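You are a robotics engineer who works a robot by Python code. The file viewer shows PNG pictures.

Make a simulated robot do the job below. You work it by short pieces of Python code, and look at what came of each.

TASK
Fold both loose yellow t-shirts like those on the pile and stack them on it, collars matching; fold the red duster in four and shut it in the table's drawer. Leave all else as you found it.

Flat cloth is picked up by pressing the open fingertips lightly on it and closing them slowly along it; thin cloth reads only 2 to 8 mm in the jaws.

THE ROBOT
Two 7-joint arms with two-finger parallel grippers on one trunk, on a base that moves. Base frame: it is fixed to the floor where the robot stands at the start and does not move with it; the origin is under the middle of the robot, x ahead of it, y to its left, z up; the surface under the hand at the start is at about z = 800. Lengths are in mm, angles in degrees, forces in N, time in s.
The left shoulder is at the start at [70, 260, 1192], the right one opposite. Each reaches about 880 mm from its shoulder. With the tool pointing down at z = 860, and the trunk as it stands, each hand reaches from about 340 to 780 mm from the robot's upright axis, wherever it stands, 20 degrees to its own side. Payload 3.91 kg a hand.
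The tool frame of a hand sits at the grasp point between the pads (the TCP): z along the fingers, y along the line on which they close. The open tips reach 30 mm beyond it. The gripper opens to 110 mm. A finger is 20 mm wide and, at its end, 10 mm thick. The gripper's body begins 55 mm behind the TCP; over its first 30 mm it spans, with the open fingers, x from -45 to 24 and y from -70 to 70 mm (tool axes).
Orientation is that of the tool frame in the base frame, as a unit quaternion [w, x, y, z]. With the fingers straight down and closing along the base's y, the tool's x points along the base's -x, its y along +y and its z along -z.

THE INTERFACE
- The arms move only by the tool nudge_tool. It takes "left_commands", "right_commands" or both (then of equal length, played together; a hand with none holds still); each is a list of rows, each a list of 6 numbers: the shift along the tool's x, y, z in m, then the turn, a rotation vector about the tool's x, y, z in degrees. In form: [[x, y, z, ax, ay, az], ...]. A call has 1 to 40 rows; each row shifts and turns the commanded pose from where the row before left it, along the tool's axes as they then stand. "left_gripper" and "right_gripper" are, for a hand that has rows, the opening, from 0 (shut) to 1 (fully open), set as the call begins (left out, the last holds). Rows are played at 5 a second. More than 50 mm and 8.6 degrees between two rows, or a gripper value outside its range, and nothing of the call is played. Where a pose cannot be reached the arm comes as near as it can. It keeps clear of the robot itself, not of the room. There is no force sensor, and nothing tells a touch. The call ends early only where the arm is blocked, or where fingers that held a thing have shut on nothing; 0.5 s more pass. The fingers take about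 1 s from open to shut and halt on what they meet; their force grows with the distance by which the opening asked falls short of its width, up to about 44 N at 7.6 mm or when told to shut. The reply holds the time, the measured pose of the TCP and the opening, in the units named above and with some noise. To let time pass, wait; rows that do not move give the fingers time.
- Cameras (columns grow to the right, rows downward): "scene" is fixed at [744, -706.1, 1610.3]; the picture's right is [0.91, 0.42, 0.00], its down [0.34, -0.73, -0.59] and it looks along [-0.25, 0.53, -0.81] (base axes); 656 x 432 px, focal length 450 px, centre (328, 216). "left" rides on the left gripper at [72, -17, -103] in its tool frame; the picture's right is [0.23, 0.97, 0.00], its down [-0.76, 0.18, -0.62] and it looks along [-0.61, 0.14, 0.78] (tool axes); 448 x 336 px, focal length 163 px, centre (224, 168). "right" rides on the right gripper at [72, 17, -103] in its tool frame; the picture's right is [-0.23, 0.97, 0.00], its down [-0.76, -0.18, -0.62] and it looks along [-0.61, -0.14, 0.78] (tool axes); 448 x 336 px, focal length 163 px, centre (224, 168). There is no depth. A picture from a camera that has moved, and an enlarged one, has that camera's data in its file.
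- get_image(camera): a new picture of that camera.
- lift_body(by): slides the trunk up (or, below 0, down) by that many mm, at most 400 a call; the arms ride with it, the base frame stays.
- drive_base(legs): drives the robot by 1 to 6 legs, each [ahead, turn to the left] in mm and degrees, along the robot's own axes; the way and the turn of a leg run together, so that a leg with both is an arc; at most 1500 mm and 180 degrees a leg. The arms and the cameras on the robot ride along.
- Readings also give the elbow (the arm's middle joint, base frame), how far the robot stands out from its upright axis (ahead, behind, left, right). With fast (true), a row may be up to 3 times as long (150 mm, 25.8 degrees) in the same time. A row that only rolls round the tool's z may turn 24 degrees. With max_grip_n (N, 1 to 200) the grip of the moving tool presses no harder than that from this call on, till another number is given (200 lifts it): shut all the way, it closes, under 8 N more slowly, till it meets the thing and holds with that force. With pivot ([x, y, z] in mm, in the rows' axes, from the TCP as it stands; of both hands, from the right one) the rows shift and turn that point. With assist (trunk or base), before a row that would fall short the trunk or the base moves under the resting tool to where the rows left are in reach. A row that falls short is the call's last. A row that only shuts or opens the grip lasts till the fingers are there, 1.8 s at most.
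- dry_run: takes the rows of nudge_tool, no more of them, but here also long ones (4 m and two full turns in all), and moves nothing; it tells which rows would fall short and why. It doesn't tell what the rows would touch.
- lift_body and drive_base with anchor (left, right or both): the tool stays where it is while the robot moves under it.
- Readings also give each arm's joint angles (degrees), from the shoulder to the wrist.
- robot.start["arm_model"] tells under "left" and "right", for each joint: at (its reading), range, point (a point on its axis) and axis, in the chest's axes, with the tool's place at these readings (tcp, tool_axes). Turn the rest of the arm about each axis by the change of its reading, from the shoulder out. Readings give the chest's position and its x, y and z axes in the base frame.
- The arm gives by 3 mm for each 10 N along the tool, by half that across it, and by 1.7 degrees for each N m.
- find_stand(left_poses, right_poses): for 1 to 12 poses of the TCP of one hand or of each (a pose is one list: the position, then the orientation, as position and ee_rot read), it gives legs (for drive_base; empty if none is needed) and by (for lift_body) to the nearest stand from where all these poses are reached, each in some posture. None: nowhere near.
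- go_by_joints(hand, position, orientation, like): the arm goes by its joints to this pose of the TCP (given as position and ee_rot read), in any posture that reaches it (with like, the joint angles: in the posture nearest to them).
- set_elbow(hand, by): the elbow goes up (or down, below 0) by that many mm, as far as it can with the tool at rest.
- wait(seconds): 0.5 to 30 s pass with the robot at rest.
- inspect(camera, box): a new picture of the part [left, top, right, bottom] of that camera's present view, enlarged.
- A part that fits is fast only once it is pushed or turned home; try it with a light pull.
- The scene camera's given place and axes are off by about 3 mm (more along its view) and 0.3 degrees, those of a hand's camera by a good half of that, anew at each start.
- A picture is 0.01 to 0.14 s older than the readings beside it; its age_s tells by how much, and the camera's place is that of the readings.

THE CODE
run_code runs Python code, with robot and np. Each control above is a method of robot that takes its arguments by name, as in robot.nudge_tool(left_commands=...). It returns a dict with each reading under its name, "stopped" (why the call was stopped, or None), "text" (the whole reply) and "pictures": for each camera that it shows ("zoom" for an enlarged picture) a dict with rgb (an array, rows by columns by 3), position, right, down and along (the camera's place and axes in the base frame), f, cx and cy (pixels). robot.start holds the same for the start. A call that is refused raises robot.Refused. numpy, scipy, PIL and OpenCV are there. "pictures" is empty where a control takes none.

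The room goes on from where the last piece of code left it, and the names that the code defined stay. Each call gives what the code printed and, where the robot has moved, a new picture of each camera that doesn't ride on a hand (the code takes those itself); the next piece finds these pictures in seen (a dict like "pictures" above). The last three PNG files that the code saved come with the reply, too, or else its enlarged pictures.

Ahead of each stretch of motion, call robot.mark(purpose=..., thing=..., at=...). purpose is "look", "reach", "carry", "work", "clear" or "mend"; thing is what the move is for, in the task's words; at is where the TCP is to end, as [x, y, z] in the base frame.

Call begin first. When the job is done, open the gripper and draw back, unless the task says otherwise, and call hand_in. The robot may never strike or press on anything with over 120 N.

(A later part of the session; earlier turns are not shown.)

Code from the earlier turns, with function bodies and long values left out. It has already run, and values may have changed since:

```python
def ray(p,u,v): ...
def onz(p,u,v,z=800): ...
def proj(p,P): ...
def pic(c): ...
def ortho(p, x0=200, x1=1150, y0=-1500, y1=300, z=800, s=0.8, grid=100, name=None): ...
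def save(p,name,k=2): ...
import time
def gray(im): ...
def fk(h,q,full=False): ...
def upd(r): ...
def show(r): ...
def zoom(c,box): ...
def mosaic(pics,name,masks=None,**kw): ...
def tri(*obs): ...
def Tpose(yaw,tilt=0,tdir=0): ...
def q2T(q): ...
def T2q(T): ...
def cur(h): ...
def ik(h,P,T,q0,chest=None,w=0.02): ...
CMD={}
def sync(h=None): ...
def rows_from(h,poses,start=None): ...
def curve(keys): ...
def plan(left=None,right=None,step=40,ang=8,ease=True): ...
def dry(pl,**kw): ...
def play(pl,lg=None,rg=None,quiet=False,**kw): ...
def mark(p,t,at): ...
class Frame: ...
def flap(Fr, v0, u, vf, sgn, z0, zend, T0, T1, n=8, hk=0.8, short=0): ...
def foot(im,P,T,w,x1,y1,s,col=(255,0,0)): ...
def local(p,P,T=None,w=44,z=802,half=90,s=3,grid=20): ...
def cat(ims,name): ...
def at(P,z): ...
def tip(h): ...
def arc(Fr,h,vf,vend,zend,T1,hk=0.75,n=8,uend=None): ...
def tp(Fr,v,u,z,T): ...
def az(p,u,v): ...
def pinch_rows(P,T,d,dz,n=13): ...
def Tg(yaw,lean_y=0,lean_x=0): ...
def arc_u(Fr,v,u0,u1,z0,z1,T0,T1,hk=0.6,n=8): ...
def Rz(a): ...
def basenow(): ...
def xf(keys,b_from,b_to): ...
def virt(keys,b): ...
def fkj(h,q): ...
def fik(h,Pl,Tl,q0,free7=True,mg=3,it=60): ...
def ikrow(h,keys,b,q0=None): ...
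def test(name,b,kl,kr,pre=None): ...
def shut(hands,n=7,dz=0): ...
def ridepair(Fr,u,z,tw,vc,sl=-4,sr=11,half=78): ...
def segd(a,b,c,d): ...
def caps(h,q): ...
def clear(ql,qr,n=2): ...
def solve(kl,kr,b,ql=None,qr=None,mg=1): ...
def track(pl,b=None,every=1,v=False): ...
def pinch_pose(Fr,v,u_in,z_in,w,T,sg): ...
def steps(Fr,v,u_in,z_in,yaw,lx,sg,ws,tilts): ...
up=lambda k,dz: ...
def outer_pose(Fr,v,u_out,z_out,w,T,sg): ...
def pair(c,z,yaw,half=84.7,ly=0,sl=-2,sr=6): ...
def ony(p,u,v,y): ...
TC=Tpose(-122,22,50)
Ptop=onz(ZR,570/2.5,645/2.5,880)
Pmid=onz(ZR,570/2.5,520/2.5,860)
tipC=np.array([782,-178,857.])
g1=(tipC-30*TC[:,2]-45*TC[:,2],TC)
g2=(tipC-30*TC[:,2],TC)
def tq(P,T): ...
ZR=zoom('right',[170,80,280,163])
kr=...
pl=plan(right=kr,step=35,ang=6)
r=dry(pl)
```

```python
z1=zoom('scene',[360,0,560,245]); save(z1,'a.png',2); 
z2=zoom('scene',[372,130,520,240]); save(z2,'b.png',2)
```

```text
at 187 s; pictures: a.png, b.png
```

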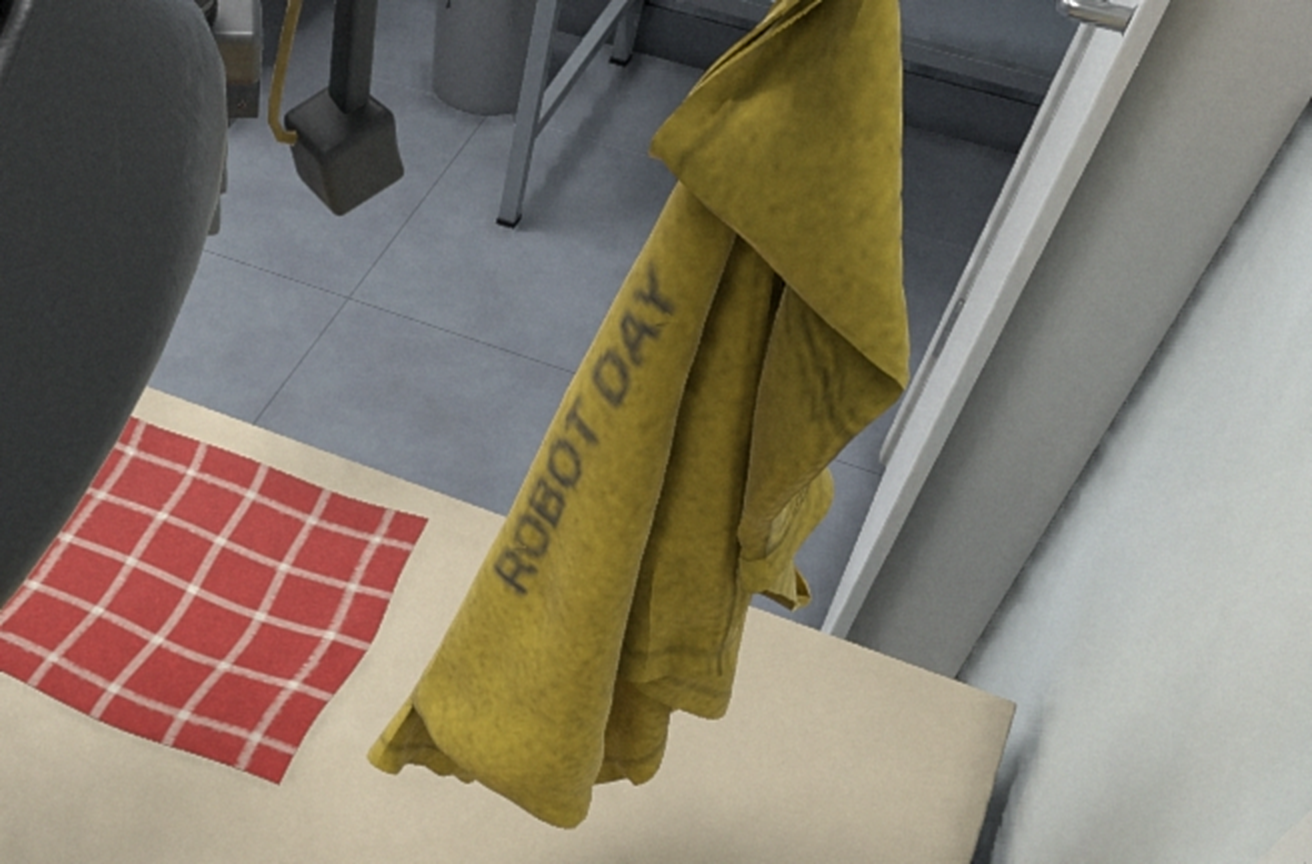

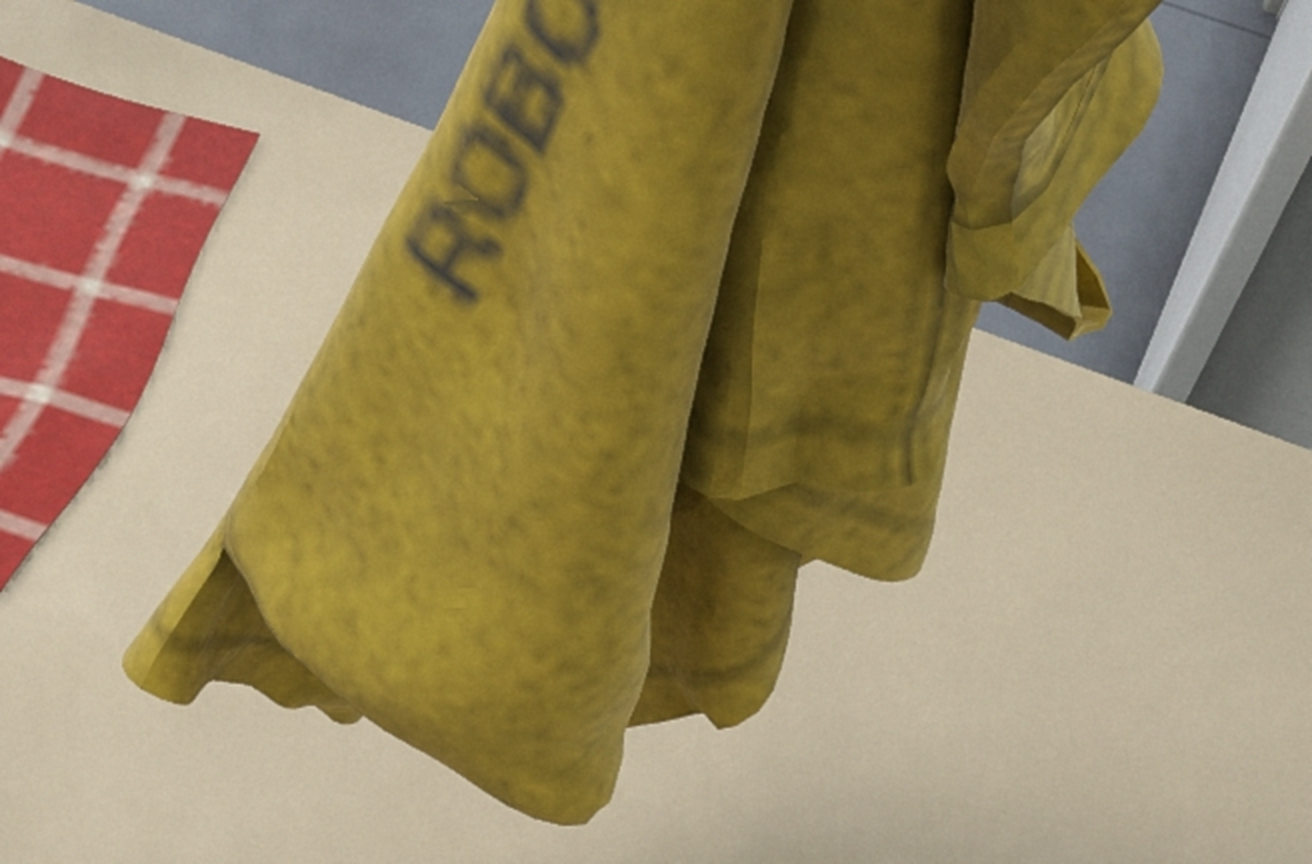

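```python
print([onz(z2,125/2,665/2,zz).round() for zz in (880,920,960,1000)])
print('B',[onz(z2,912/2,485/2,zz).round() for zz in (1000,1050,1100)])
print('low',[onz(z2,575/2,825/2,zz).round() for zz in (860,900,940)])
kl=[(np.array([430,-40,1020.]),Tpose(140,25,-20)),(np.array([485,-125,985.]),Tpose(160,55,-20))]
pl=plan(left=kl); r=dry(pl); c=track(pl,every=3,v=True)
if 'short' not in r['text'] and c>8:
    mark('reach','crumpled yellow t-shirt, other cuff',[590,-190,940])
    play(pl,lg=60)
    L=pic('left');save(L,'b.png'); z2=zoom('scene',[372,130,520,240]); save(z2,'a.png',2)
```

```text
[array([ 612., -178.,  880.]), array([ 619., -207.,  920.]), array([ 626., -236.,  960.]), array([ 634., -265., 1000.])]
B [array([ 774., -145., 1000.]), array([ 772., -191., 1050.]), array([ 769., -237., 1100.])]
low [array([ 730., -163.,  860.]), array([ 731., -192.,  900.]), array([ 732., -221.,  940.])]
dry 11 rows: every row is in reach
0 0.1 0.1 (294, 'fore', 'body') [119, 38, -118, 119, -68, 14, 68] [142, 26, -101, 117, -71, -23, 149]
3 0.1 0.1 (317, 'fore', 'body') [112, 42, -114, 126, -57, 1, 88] [142, 26, -101, 117, -71, -23, 149]
6 0.1 0.1 (342, 'wrist', 'body') [101, 45, -111, 131, -44, -17, 99] [142, 26, -101, 117, -71, -23, 149]
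9 0.1 0.1 (370, 'wrist', 'body') [83, 45, -106, 132, -21, -34, 91] [142, 26, -101, 117, -71, -23, 149]
clearance [294, 317, 342, 370]
t 189.8 rows 11
  left [ 484.8 -124.3  985.4] err [-0.2  0.7  0.4] rot 0.2 w 59.7 q [79, 45, -105, 132, -16, -36, 88] el [150.0, 156.0, 1186.0]
  chest [164.1, -460.7, 1249.0]
at 190 s; pictures: scene, b.png, a.png
```

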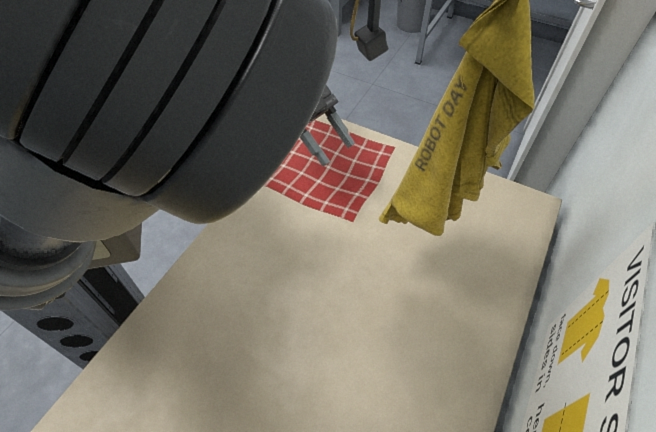

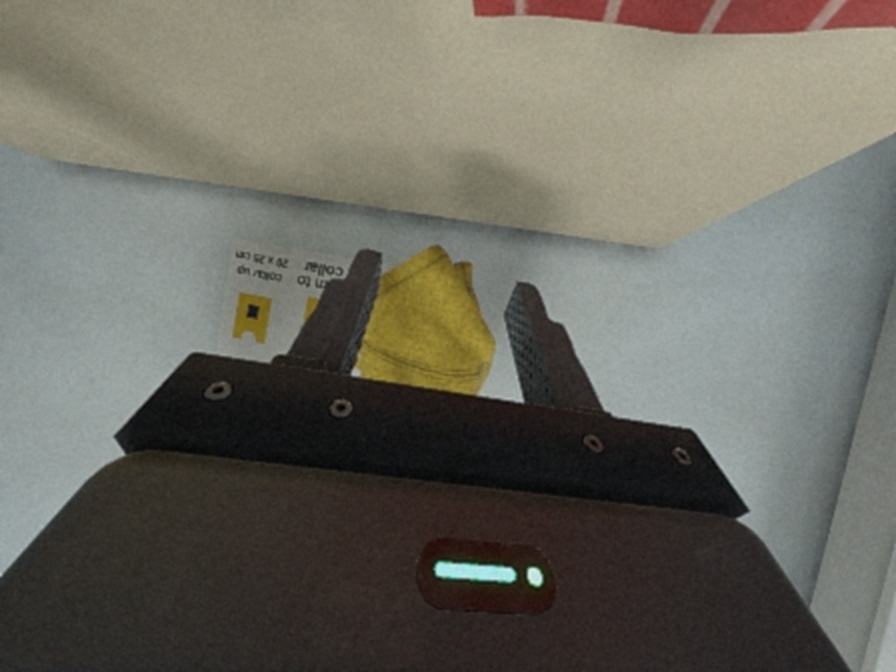

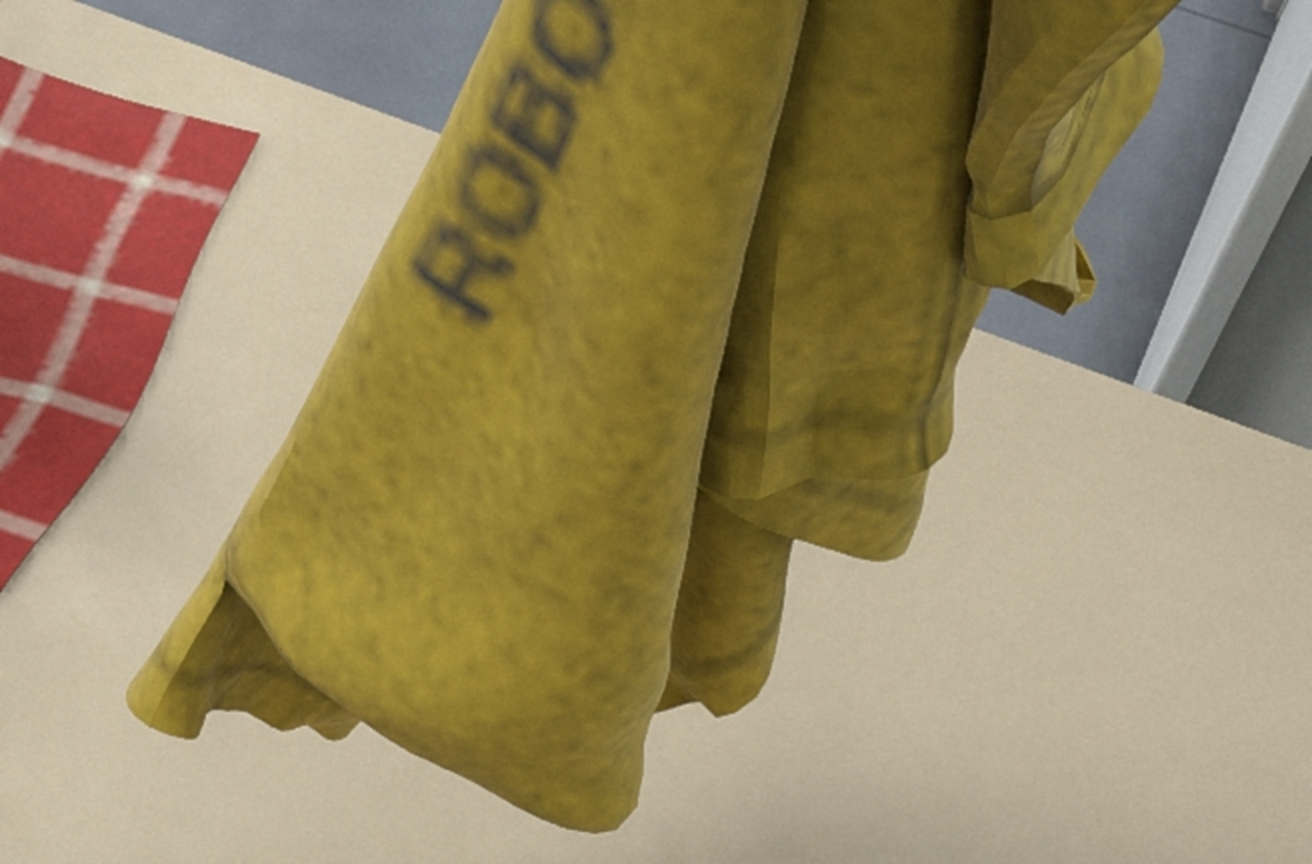

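```python
time.sleep(2)
ZL=zoom('left',[160,110,270,200]); z2=zoom('scene',[370,185,450,240]); save(ZL,'b.png',2.5); save(z2,'a.png',2)
print(ZL['position'],ZL['along'])
```

```text
[360.5 -97.3 984.8] [ 0.9778 -0.2036  0.049 ]
at 190 s; pictures: b.png, a.png
```

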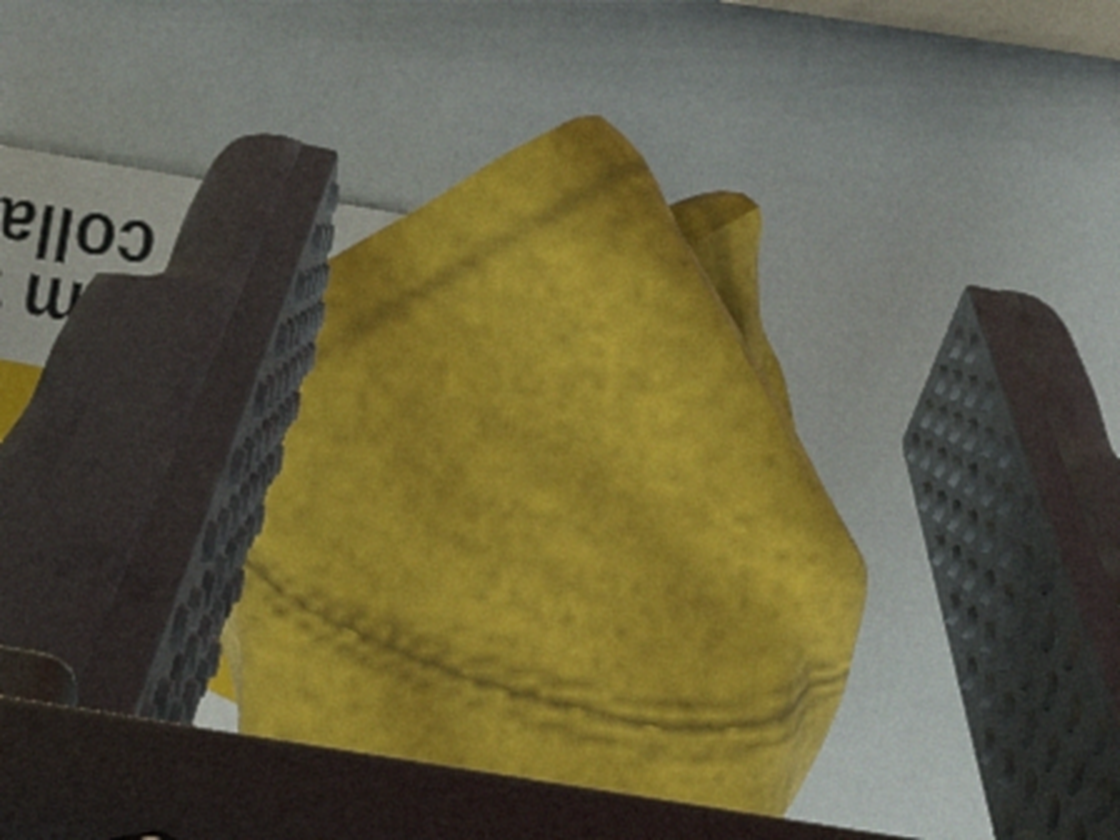

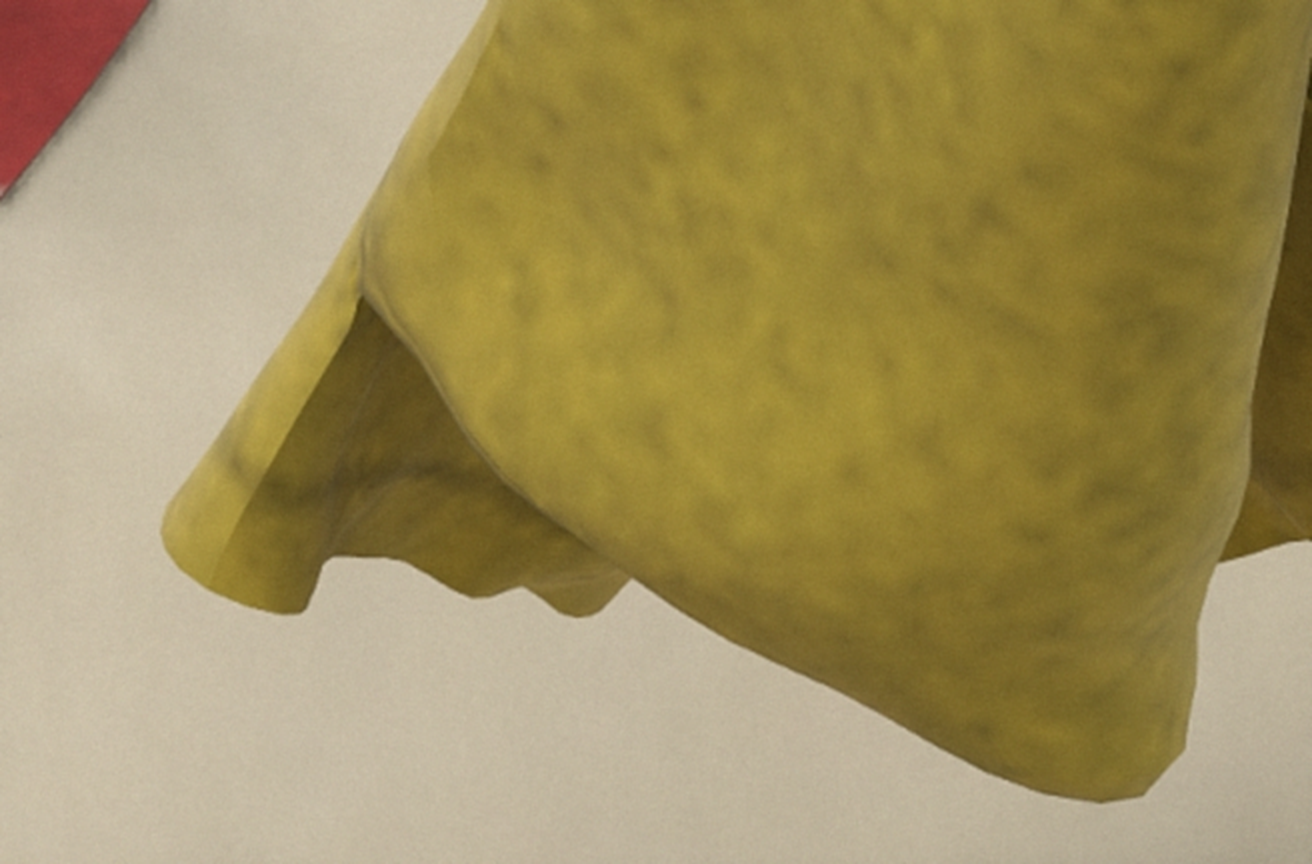

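```python
for a in [(580,617),(480,598),(300,612)]:
    print(a,tri((ZL,595/2.5,117/2.5),(z2,a[0]/2,a[1]/2)))
for a in [(480,598),(390,557),(300,612),(165,535)]:
    print(a,[tri((ZL,u/2.5,v/2.5),(z2,a[0]/2,a[1]/2)) for u,v in [(460,190),(335,258)]])
print('armpit ray',[onz(z2,365/2,298/2,zz).round() for zz in (940,960,980,1000)])
print('underarm corner ray',[onz(z2,165/2,535/2,zz).round() for zz in (920,940,960,980)])
print('other',tri((ZL,745/2.5,195/2.5),(z2,1100/2,800/2)))
```

```text
(580, 617) (array([ 673.2, -194.7,  911.5]), array([5.2, 5.2]))
(480, 598) (array([ 662.2, -194.2,  912.2]), array([8.2, 8.2]))
(300, 612) (array([ 645.1, -196.1,  911.7]), array([15.9, 15.9]))
(480, 598) [(array([ 663.4, -215.9,  934. ]), array([3.1, 3.1])), (array([ 664.4, -236.6,  955. ]), array([1.9, 1.9]))]
(390, 557) [(array([ 652.5, -213.3,  934.8]), array([4.8, 4.8])), (array([ 653.8, -233.4,  955. ]), array([0., 0.]))]
(300, 612) [(array([ 647.1, -216.8,  932.4]), array([10.7, 10.7])), (array([ 648.7, -236.7,  952.5]), array([5.8, 5.8]))]
(165, 535) [(array([ 629.6, -212. ,  934.2]), array([12.8, 12.8])), (array([ 631.7, -230.9,  953.1]), array([8., 8.]))]
armpit ray [array([ 636., -188.,  940.]), array([ 639., -203.,  960.]), array([ 642., -219.,  980.]), array([ 646., -234., 1000.])]
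underarm corner ray [array([ 623., -216.,  920.]), array([ 627., -231.,  940.]), array([ 630., -245.,  960.]), array([ 634., -259.,  980.])]
other (array([ 739.5, -179.1,  905.1]), array([13.7, 13.7]))
at 190 s; pictures: none, as the robot has not moved
```

```python
def onplane(p,u,v,P0,n):
    d=ray(p,u,v); o=np.array(p['position']); n=np.array(n,float); return o+d*((np.array(P0)-o)@n)/(d@n)
nrm=[np.cos(np.radians(-36)),np.sin(np.radians(-36)),0]
G=onplane(ZL,550/2.5,212/2.5,[663,-216,934],nrm); print(G,[onplane(ZL,u/2.5,v/2.5,[663,-216,934],nrm).round() for u,v in [(595,117),(425,210),(672,212)]])
TG=Tpose(155,72,-25)
gl=(G-12*TG[:,2],TG); pl_=(G-95*TG[:,2],TG)
pl=plan(left=[pl_,gl],step=25); r=dry(pl); c=track(pl,every=3,v=True)
if 'short' not in r['text'] and c>8:
    mark('reach','crumpled yellow t-shirt, other cuff',gl[0])
    play(pl,lg=95)
    L=pic('left');save(L,'b.png'); z2=zoom('scene',[340,160,470,250]); save(z2,'a.png',2)
```

```text
[ 676.70207587 -197.1407105   935.23335864] [array([ 680., -192.,  913.]), array([ 661., -219.,  941.]), array([ 693., -175.,  928.])]
dry 10 rows: every row is in reach
0 0.1 0.1 (370, 'body', 'body') [78, 44, -105, 130, -14, -35, 86] [142, 26, -101, 116, -71, -23, 149]
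3 0.0 0.1 (360, 'body', 'cam') [69, 37, -101, 119, -2, -28, 73] [142, 26, -101, 116, -71, -23, 149]
6 0.4 0.1 (357, 'body', 'cam') [65, 29, -99, 106, 5, -20, 67] [142, 26, -101, 116, -71, -23, 149]
9 0.2 0.1 (360, 'body', 'cam') [64, 21, -99, 95, 5, -18, 68] [142, 26, -101, 116, -71, -23, 149]
clearance [370, 360, 357, 360]
t 192.7 rows 10
  left [ 666.2 -191.3  939.4] err [-0.2  1.   0.5] rot 0.2 w 94.8 q [65, 21, -100, 96, 5, -18, 68] el [268.0, 69.0, 1087.0]
  chest [164.4, -460.8, 1248.4]
at 193 s; pictures: scene, b.png, a.png
```

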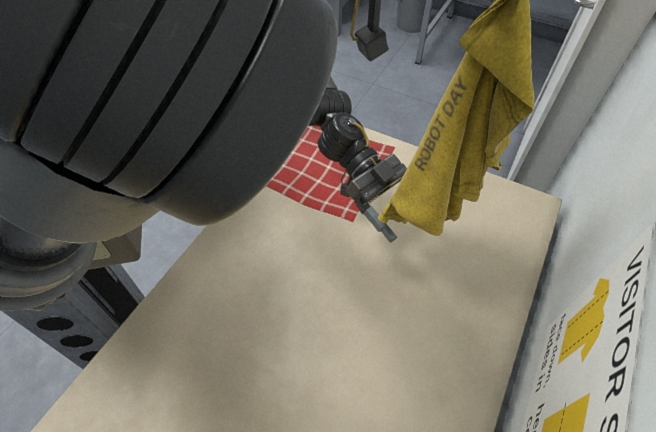

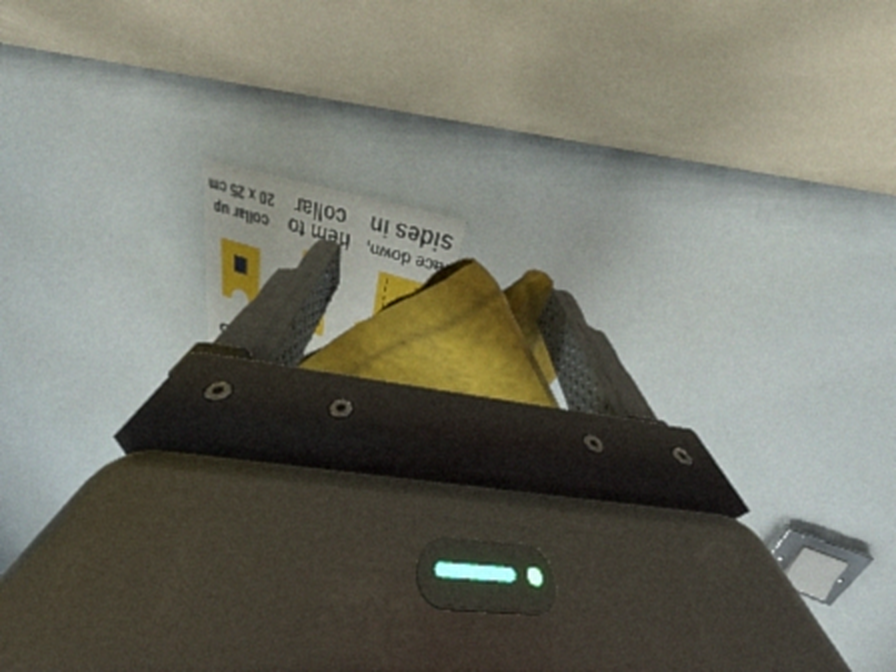

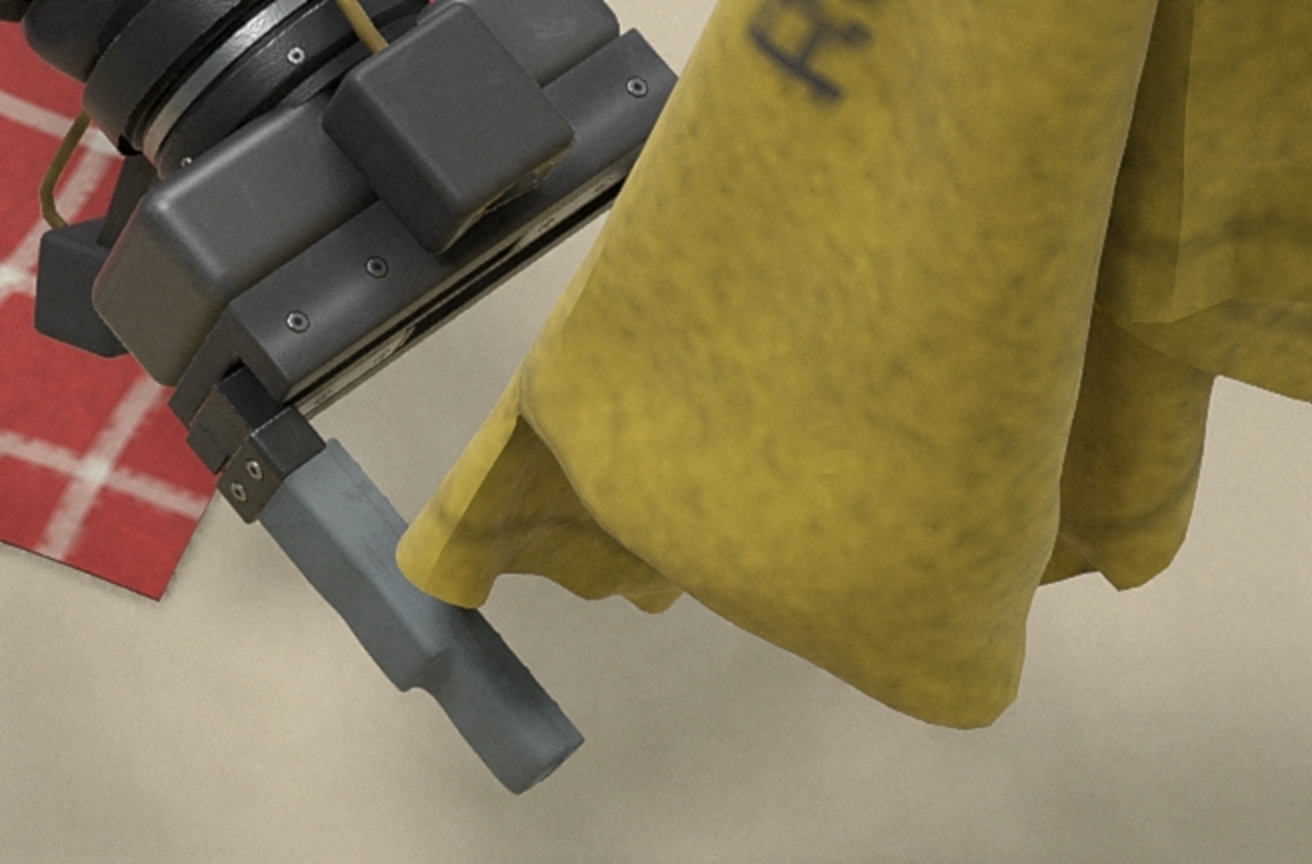

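```python
X,e=tri((ZL,595/2.5,117/2.5),(L,470/2,260/2)); P,T=cur('left'); print(X,e,'in tool',(T.T@(X-P)).round())
X2,e=tri((ZL,645/2.5,168/2.5),(L,500/2,291/2)); print(X2,e,'in tool',(T.T@(X2-P)).round())
X3,e=tri((ZL,740/2.5,193/2.5),(L,540/2,270/2)); print(X3,e,'in tool',(T.T@(X3-P)).round())
print(proj(z2,X)*2,proj(z2,X3)*2,proj(z2,P)*2,proj(z2,P+30*T[:,2])*2)
```

```text
[ 670.4 -189.5  915.3] [0.1 0.1] in tool [22.  3. 10.]
[ 671.7 -176.3  923.8] [0.7 0.7] in tool [15. 16.  4.]
[ 723.6 -166.6  916.5] [0.7 0.7] in tool [ 9. 47. 47.]
[672.67342418 561.58576233] [967.23643855 564.25773373] [666.61810935 488.36958746] [767.5187112  607.72673035]
at 193 s; pictures: none, as the robot has not moved
```

```python
mark('work','crumpled yellow t-shirt, grip other cuff',CMD['left'][0])
P,T=CMD['left']
play({'left':[(P-9*T[:,2]-3*T[:,0],T)]},quiet=True)
shut(['left'],n=25)
L=pic('left');save(L,'b.png'); z2=zoom('scene',[340,160,470,250]); save(z2,'a.png',2)
# plan the spread in the robot's frame
b=basenow(); Cb=Rz(b[3]); ob=np.array([b[0],b[1],0])
def rel(x,y,z,yaw,tilt,tdir): 
    T=Cb@Tpose(yaw,tilt,tdir); return (ob+Cb@np.array([x,y,z])-30*T[:,2],T)
for h in ['left','right']: print(h,(Cb.T@(tip(h)-ob)).round(),(Cb.T@CMD[h][1]).round(2).tolist())
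```

```text
t 198.3 rows 1
  left [ 658.5 -187.4  945.2] err [-0.9  1.7  0.6] rot 0.2 w 4.1 q [65, 22, -99, 98, 5, -18, 68] el [261.0, 76.0, 1090.0]
  chest [164.3, -460.7, 1248.4]
left [574. -98. 935.] [[-0.15, 0.88, 0.46], [0.27, 0.48, -0.83], [-0.95, 0.0, -0.31]]
right [ 604. -124. 1390.] [[-0.24, -0.28, 0.93], [-0.47, 0.87, 0.14], [-0.85, -0.4, -0.34]]
at 198 s; pictures: scene, b.png, a.png
```

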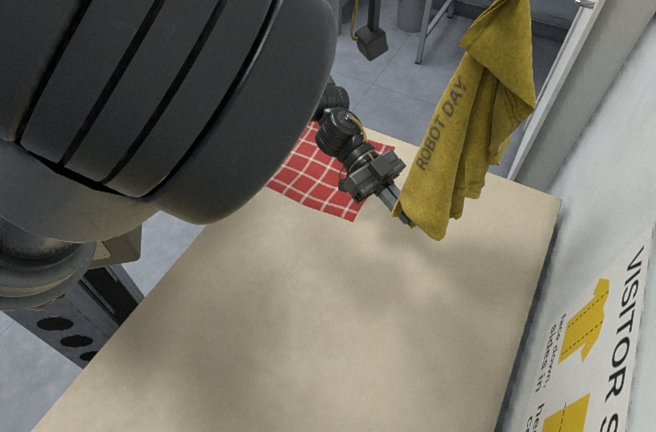

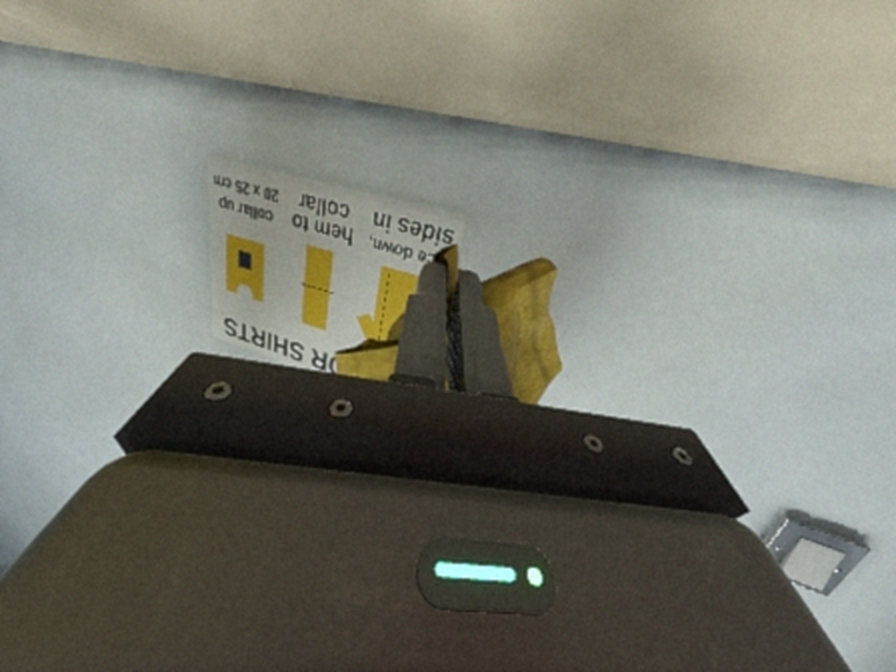

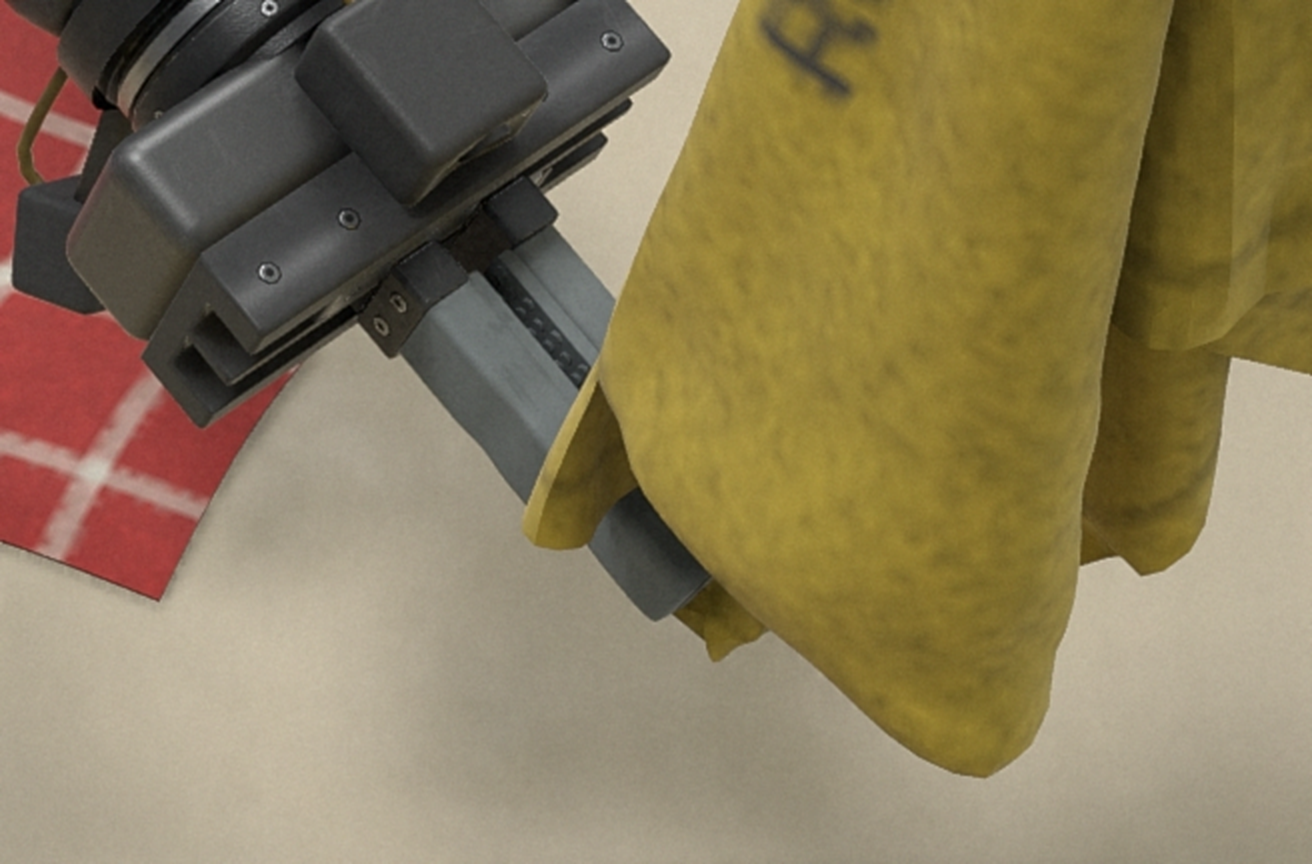

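```python
kl=[rel(545,30,975,125,70,-55),rel(530,150,1110,135,68,-45),rel(530,212,1290,145,65,-35)]
kr=[rel(590,-150,1375,-146,68,12),rel(565,-195,1340,-146,66,18),rel(545,-228,1290,-146,62,25)]
pl=plan(left=kl,right=kr,step=35,ang=6); r=dry(pl); c=track(pl,every=3,v=True)
print([round(np.linalg.norm(a[0]+20*a[1][:,2]-b_[0]-25*b_[1][:,2])) for a,b_ in zip(pl['left'],pl['right'])])
if 'short' not in r['text'] and c>8:
    mark('work','crumpled yellow t-shirt, spread it',kl[-1][0])
    play(pl)
    L=pic('left');R=pic('right');save(L,'b.png');save(R,'c.png')
```

```text
dry 16 rows: every row is in reach
0 0.3 0.2 (361, 'body', 'cam') [65, 24, -100, 100, 5, -20, 68] [142, 26, -101, 117, -71, -22, 149]
3 0.0 0.1 (369, 'body', 'body') [67, 39, -100, 116, 4, -25, 69] [141, 31, -100, 120, -69, -21, 147]
6 0.3 0.2 (360, 'body', 'body') [75, 52, -99, 128, -3, -29, 78] [140, 39, -100, 125, -67, -20, 146]
9 0.1 0.3 (354, 'body', 'body') [91, 62, -97, 136, -18, -29, 97] [139, 46, -99, 130, -64, -19, 143]
12 0.2 0.3 (361, 'body', 'body') [111, 65, -94, 138, -39, -21, 121] [136, 52, -99, 132, -60, -16, 140]
15 0.0 0.2 (378, 'body', 'body') [125, 63, -90, 134, -52, -10, 134] [134, 57, -99, 133, -58, -14, 137]
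clearance [361, 369, 360, 354, 361, 378]
[456, 454, 449, 445, 442, 436, 430, 426, 424, 422, 422, 424, 428, 435, 443, 447]
t 202.0 rows 16
  left [ 438.    24.  1302.7] err [-2.   1.4  0. ] rot 0.3 w 3.8 q [125, 63, -90, 134, -52, -10, 134] el [8.0, 148.0, 1363.0]
  right [ 725.2 -345.3 1303.8] err [-0.9  1.2 -0.3] rot 0.1 w 2.4 q [134, 57, -99, 133, -57, -14, 137] el [688.0, -772.0, 1407.0]
  chest [164.1, -460.4, 1248.8]
at 203 s; pictures: scene, b.png, c.png
```

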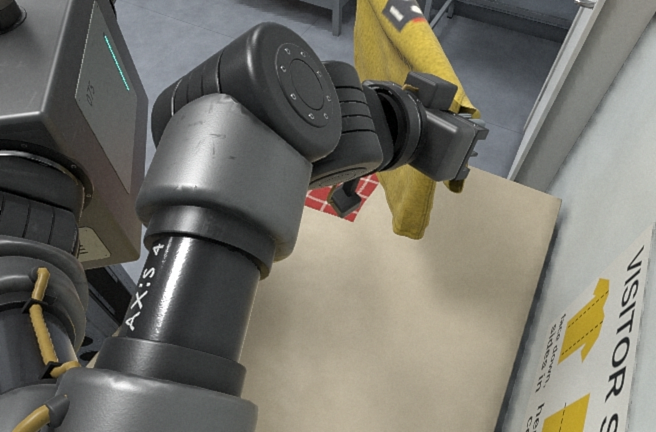

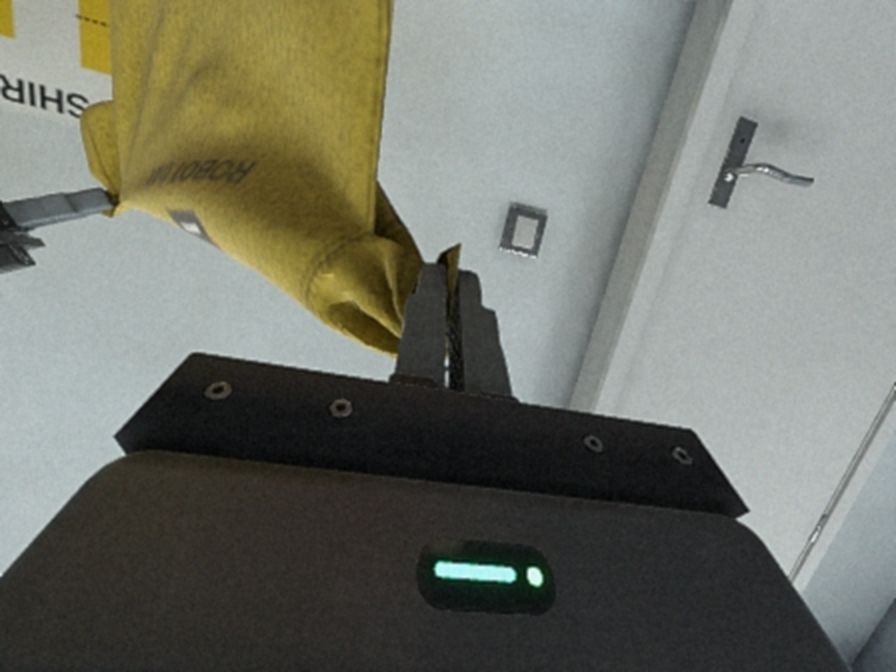

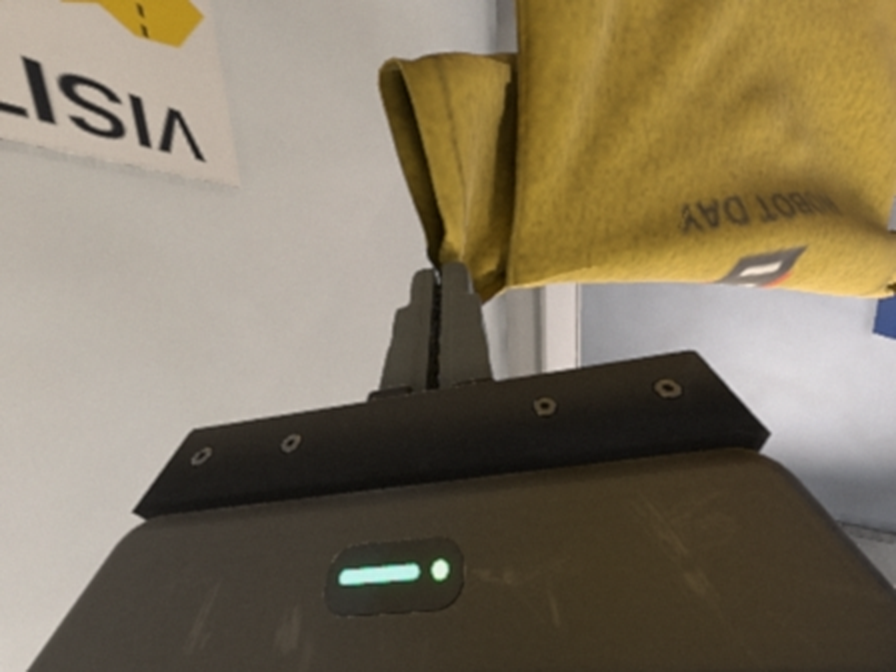

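```python
mark('carry','second yellow t-shirt',[490,-290,1290])
r=robot.drive_base(legs=[[0,-15],[-208,-21.4]]); show(r); sync()
time.sleep(2)
L=pic('left');R=pic('right');S=pic('scene');save(L,'b.png');save(R,'c.png');save(S,'a.png')
```

```text
t 205.7 stopped: None
  left [472.2, -264.4, 1300.1] [0.513, 0.249, 0.805, -0.161] w 3.8 q [124.8, 63.0, -89.7, 134.3, -51.8, -10.5, 134.1] el [192.0, 86.0, 1363.0]
  right [490.3, -731.3, 1302.9] [0.507, -0.255, 0.82, 0.074] w 2.4 q [134.2, 56.9, -99.2, 133.3, -57.5, -14.1, 137.0] el [208.0, -1058.0, 1407.0]
  base [-35.1, -498.4, 0.7] chest [-33.1, -497.9, 1248.7]
at 209 s; pictures: scene, b.png, c.png, a.png
```

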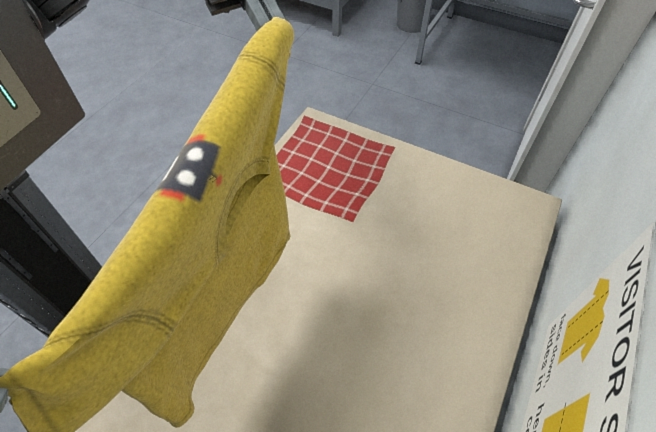

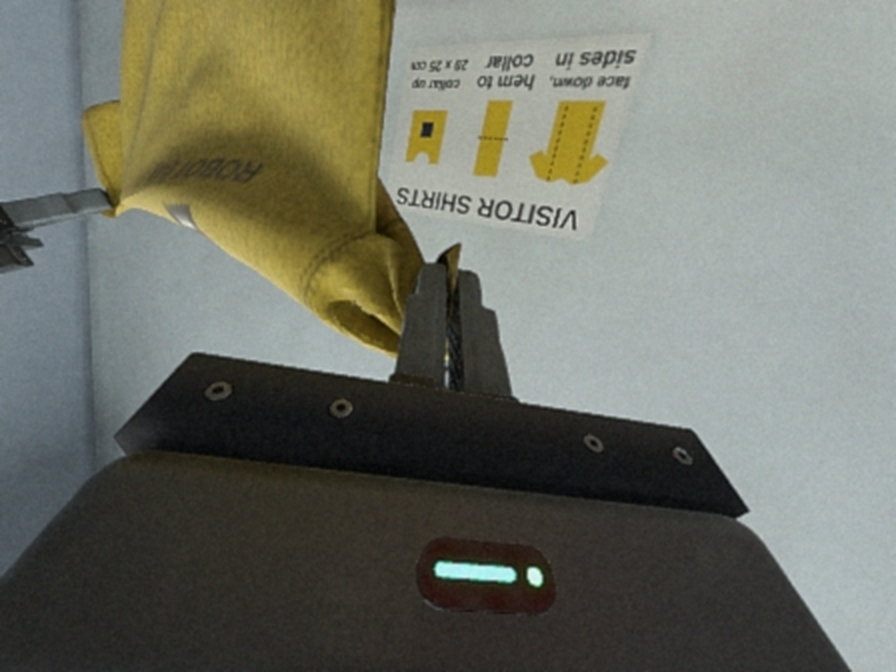

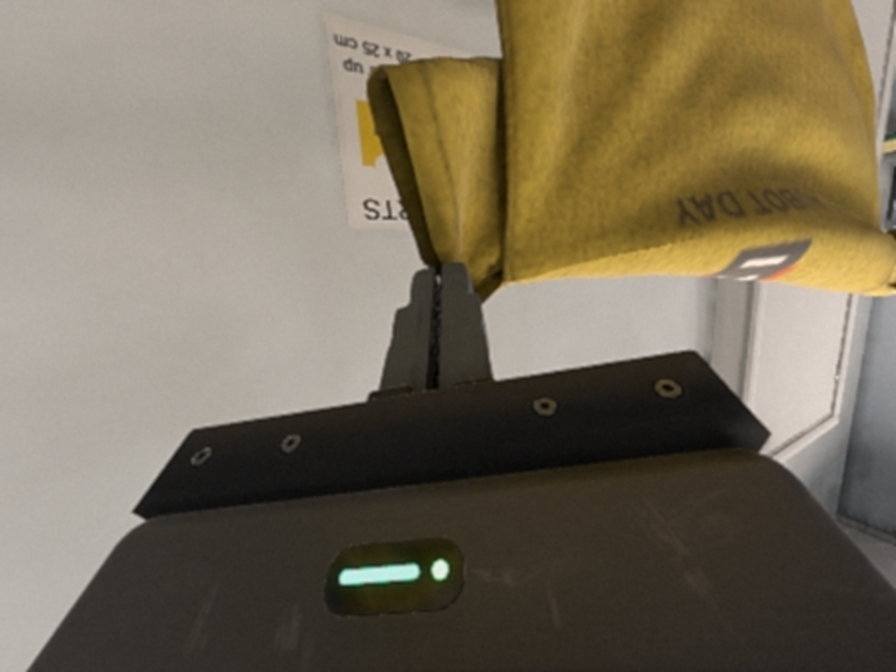

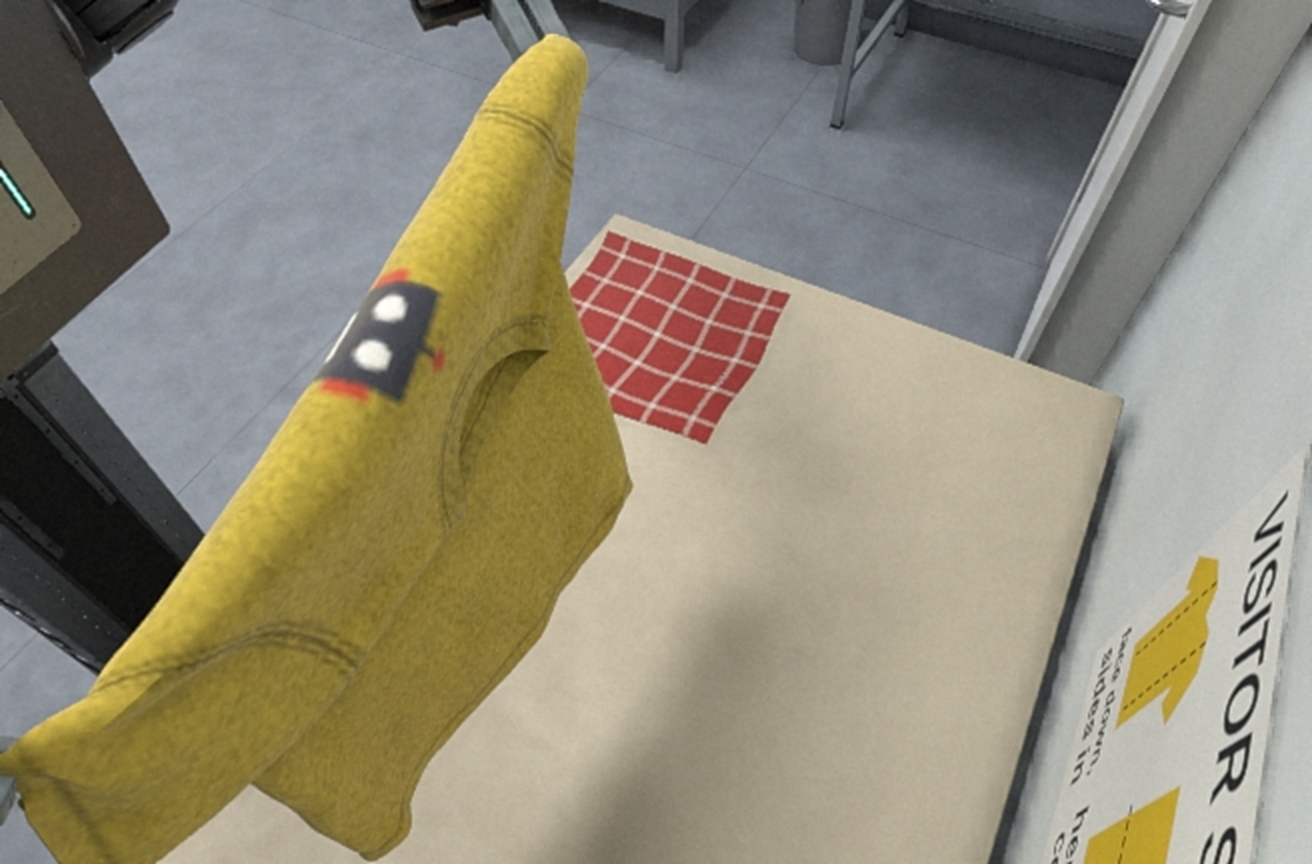

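```python
def onx(p,u,v,x): return onplane(p,u,v,[x,0,0],[1,0,0])
for uv in [(632,487),(545,625),(375,858)]: print([onx(S,uv[0]/2,uv[1]/2,x).round() for x in (470,500,530,560)])
print(tip('left'),tip('right'))
def both(x,z,tl,tr,yl=-280,yr=-722,dzl=0):
    return tq((x,yl,z+dzl),Tpose(150,tl,-28)),tq((x+10,yr,z),Tpose(-146,tr,22))
ks=[both(465,1215,48,48,dzl=25),both(462,1145,42,42,dzl=35),both(520,1095,45,45,dzl=35),both(620,1000,48,48,dzl=30),both(705,910,48,48,dzl=20),both(735,875,48,48,dzl=10)]
pl=plan(left=[k[0] for k in ks],right=[k[1] for k in ks],step=30,ang=6); r=dry(pl); c=track(pl,every=3,v=True)
```

```text
[array([ 470., -182.,  685.]), array([ 500., -240.,  787.]), array([ 530., -297.,  888.]), array([ 560., -354.,  989.])]
[array([ 470., -395.,  715.]), array([ 500., -429.,  813.]), array([ 530., -463.,  911.]), array([ 560., -497., 1009.])]
[array([ 470., -665.,  805.]), array([ 500., -669.,  893.]), array([ 530., -674.,  981.]), array([ 560., -678., 1069.])]
[ 494.59235484 -279.8541815  1287.4607469 ] [ 514.11339067 -719.90153008 1288.65228761]
dry 20 rows: every row is in reach
0 0.1 0.1 (374, 'body', 'body') [126, 62, -90, 135, -55, -9, 137] [135, 56, -100, 135, -59, -13, 139]
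3 0.4 0.4 (350, 'body', 'body') [130, 53, -94, 137, -67, -3, 150] [133, 52, -104, 140, -65, -11, 147]
6 0.4 0.1 (346, 'body', 'body') [120, 52, -98, 136, -64, -12, 145] [121, 50, -108, 138, -61, -22, 142]
9 0.1 0.2 (349, 'body', 'body') [107, 51, -100, 124, -53, -21, 128] [108, 50, -108, 124, -49, -29, 123]
12 0.1 0.1 (351, 'body', 'body') [96, 48, -101, 110, -40, -23, 113] [96, 47, -109, 110, -35, -29, 107]
15 0.1 0.0 (350, 'body', 'body') [87, 42, -102, 94, -30, -19, 101] [88, 41, -110, 93, -25, -23, 97]
18 0.1 0.1 (350, 'body', 'body') [80, 34, -104, 74, -21, -10, 94] [81, 33, -110, 73, -18, -14, 92]
clearance [374, 350, 346, 349, 351, 350, 350]
at 213 s; pictures: scene
```

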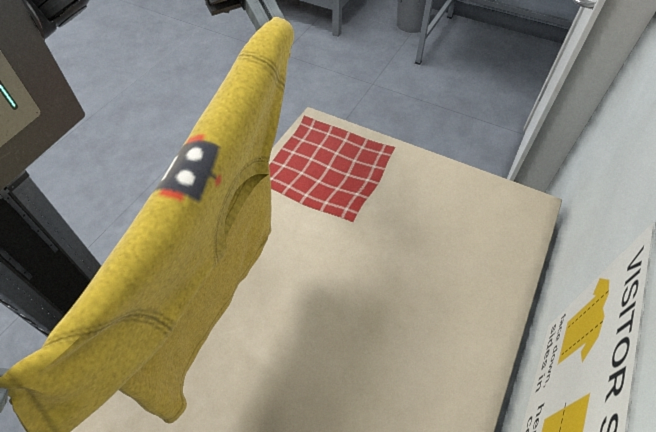

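```python
ks=[both(465,1225,48,48,dzl=25),both(462,1165,42,42,dzl=35),both(525,1110,45,45,dzl=35),both(620,1035,48,48,dzl=35),both(715,940,48,48,dzl=25),both(750,880,48,48,dzl=10)]
pl=plan(left=[k[0] for k in ks],right=[k[1] for k in ks],step=26,ang=6); r=dry(pl)
if 'short' not in r['text']:
    mark('work','second yellow t-shirt, lay it out',ks[-1][0][0])
    play(pl)
    L=pic('left');R=pic('right');S=pic('scene');save(L,'b.png');save(R,'c.png');ortho(S,x0=300,x1=900,y0=-800,y1=-150,z=805,s=1.4,grid=50,name='a.png')
```

```text
dry 23 rows: every row is in reach
t 218.6 rows 23
  left [ 728.3 -270.4  912.7] err [-2.  -0.9  2.6] rot 0.4 w 3.8 q [80, 30, -105, 66, -20, -6, 93] el [364.0, -71.0, 1179.0]
  right [ 736.8 -731.8  903. ] err [-2.5 -1.4  2.9] rot 0.3 w 2.4 q [82, 29, -112, 65, -17, -9, 92] el [375.0, -917.0, 1187.0]
  chest [-36.8, -499.6, 1248.9]
at 219 s; pictures: scene, b.png, c.png, a.png
```

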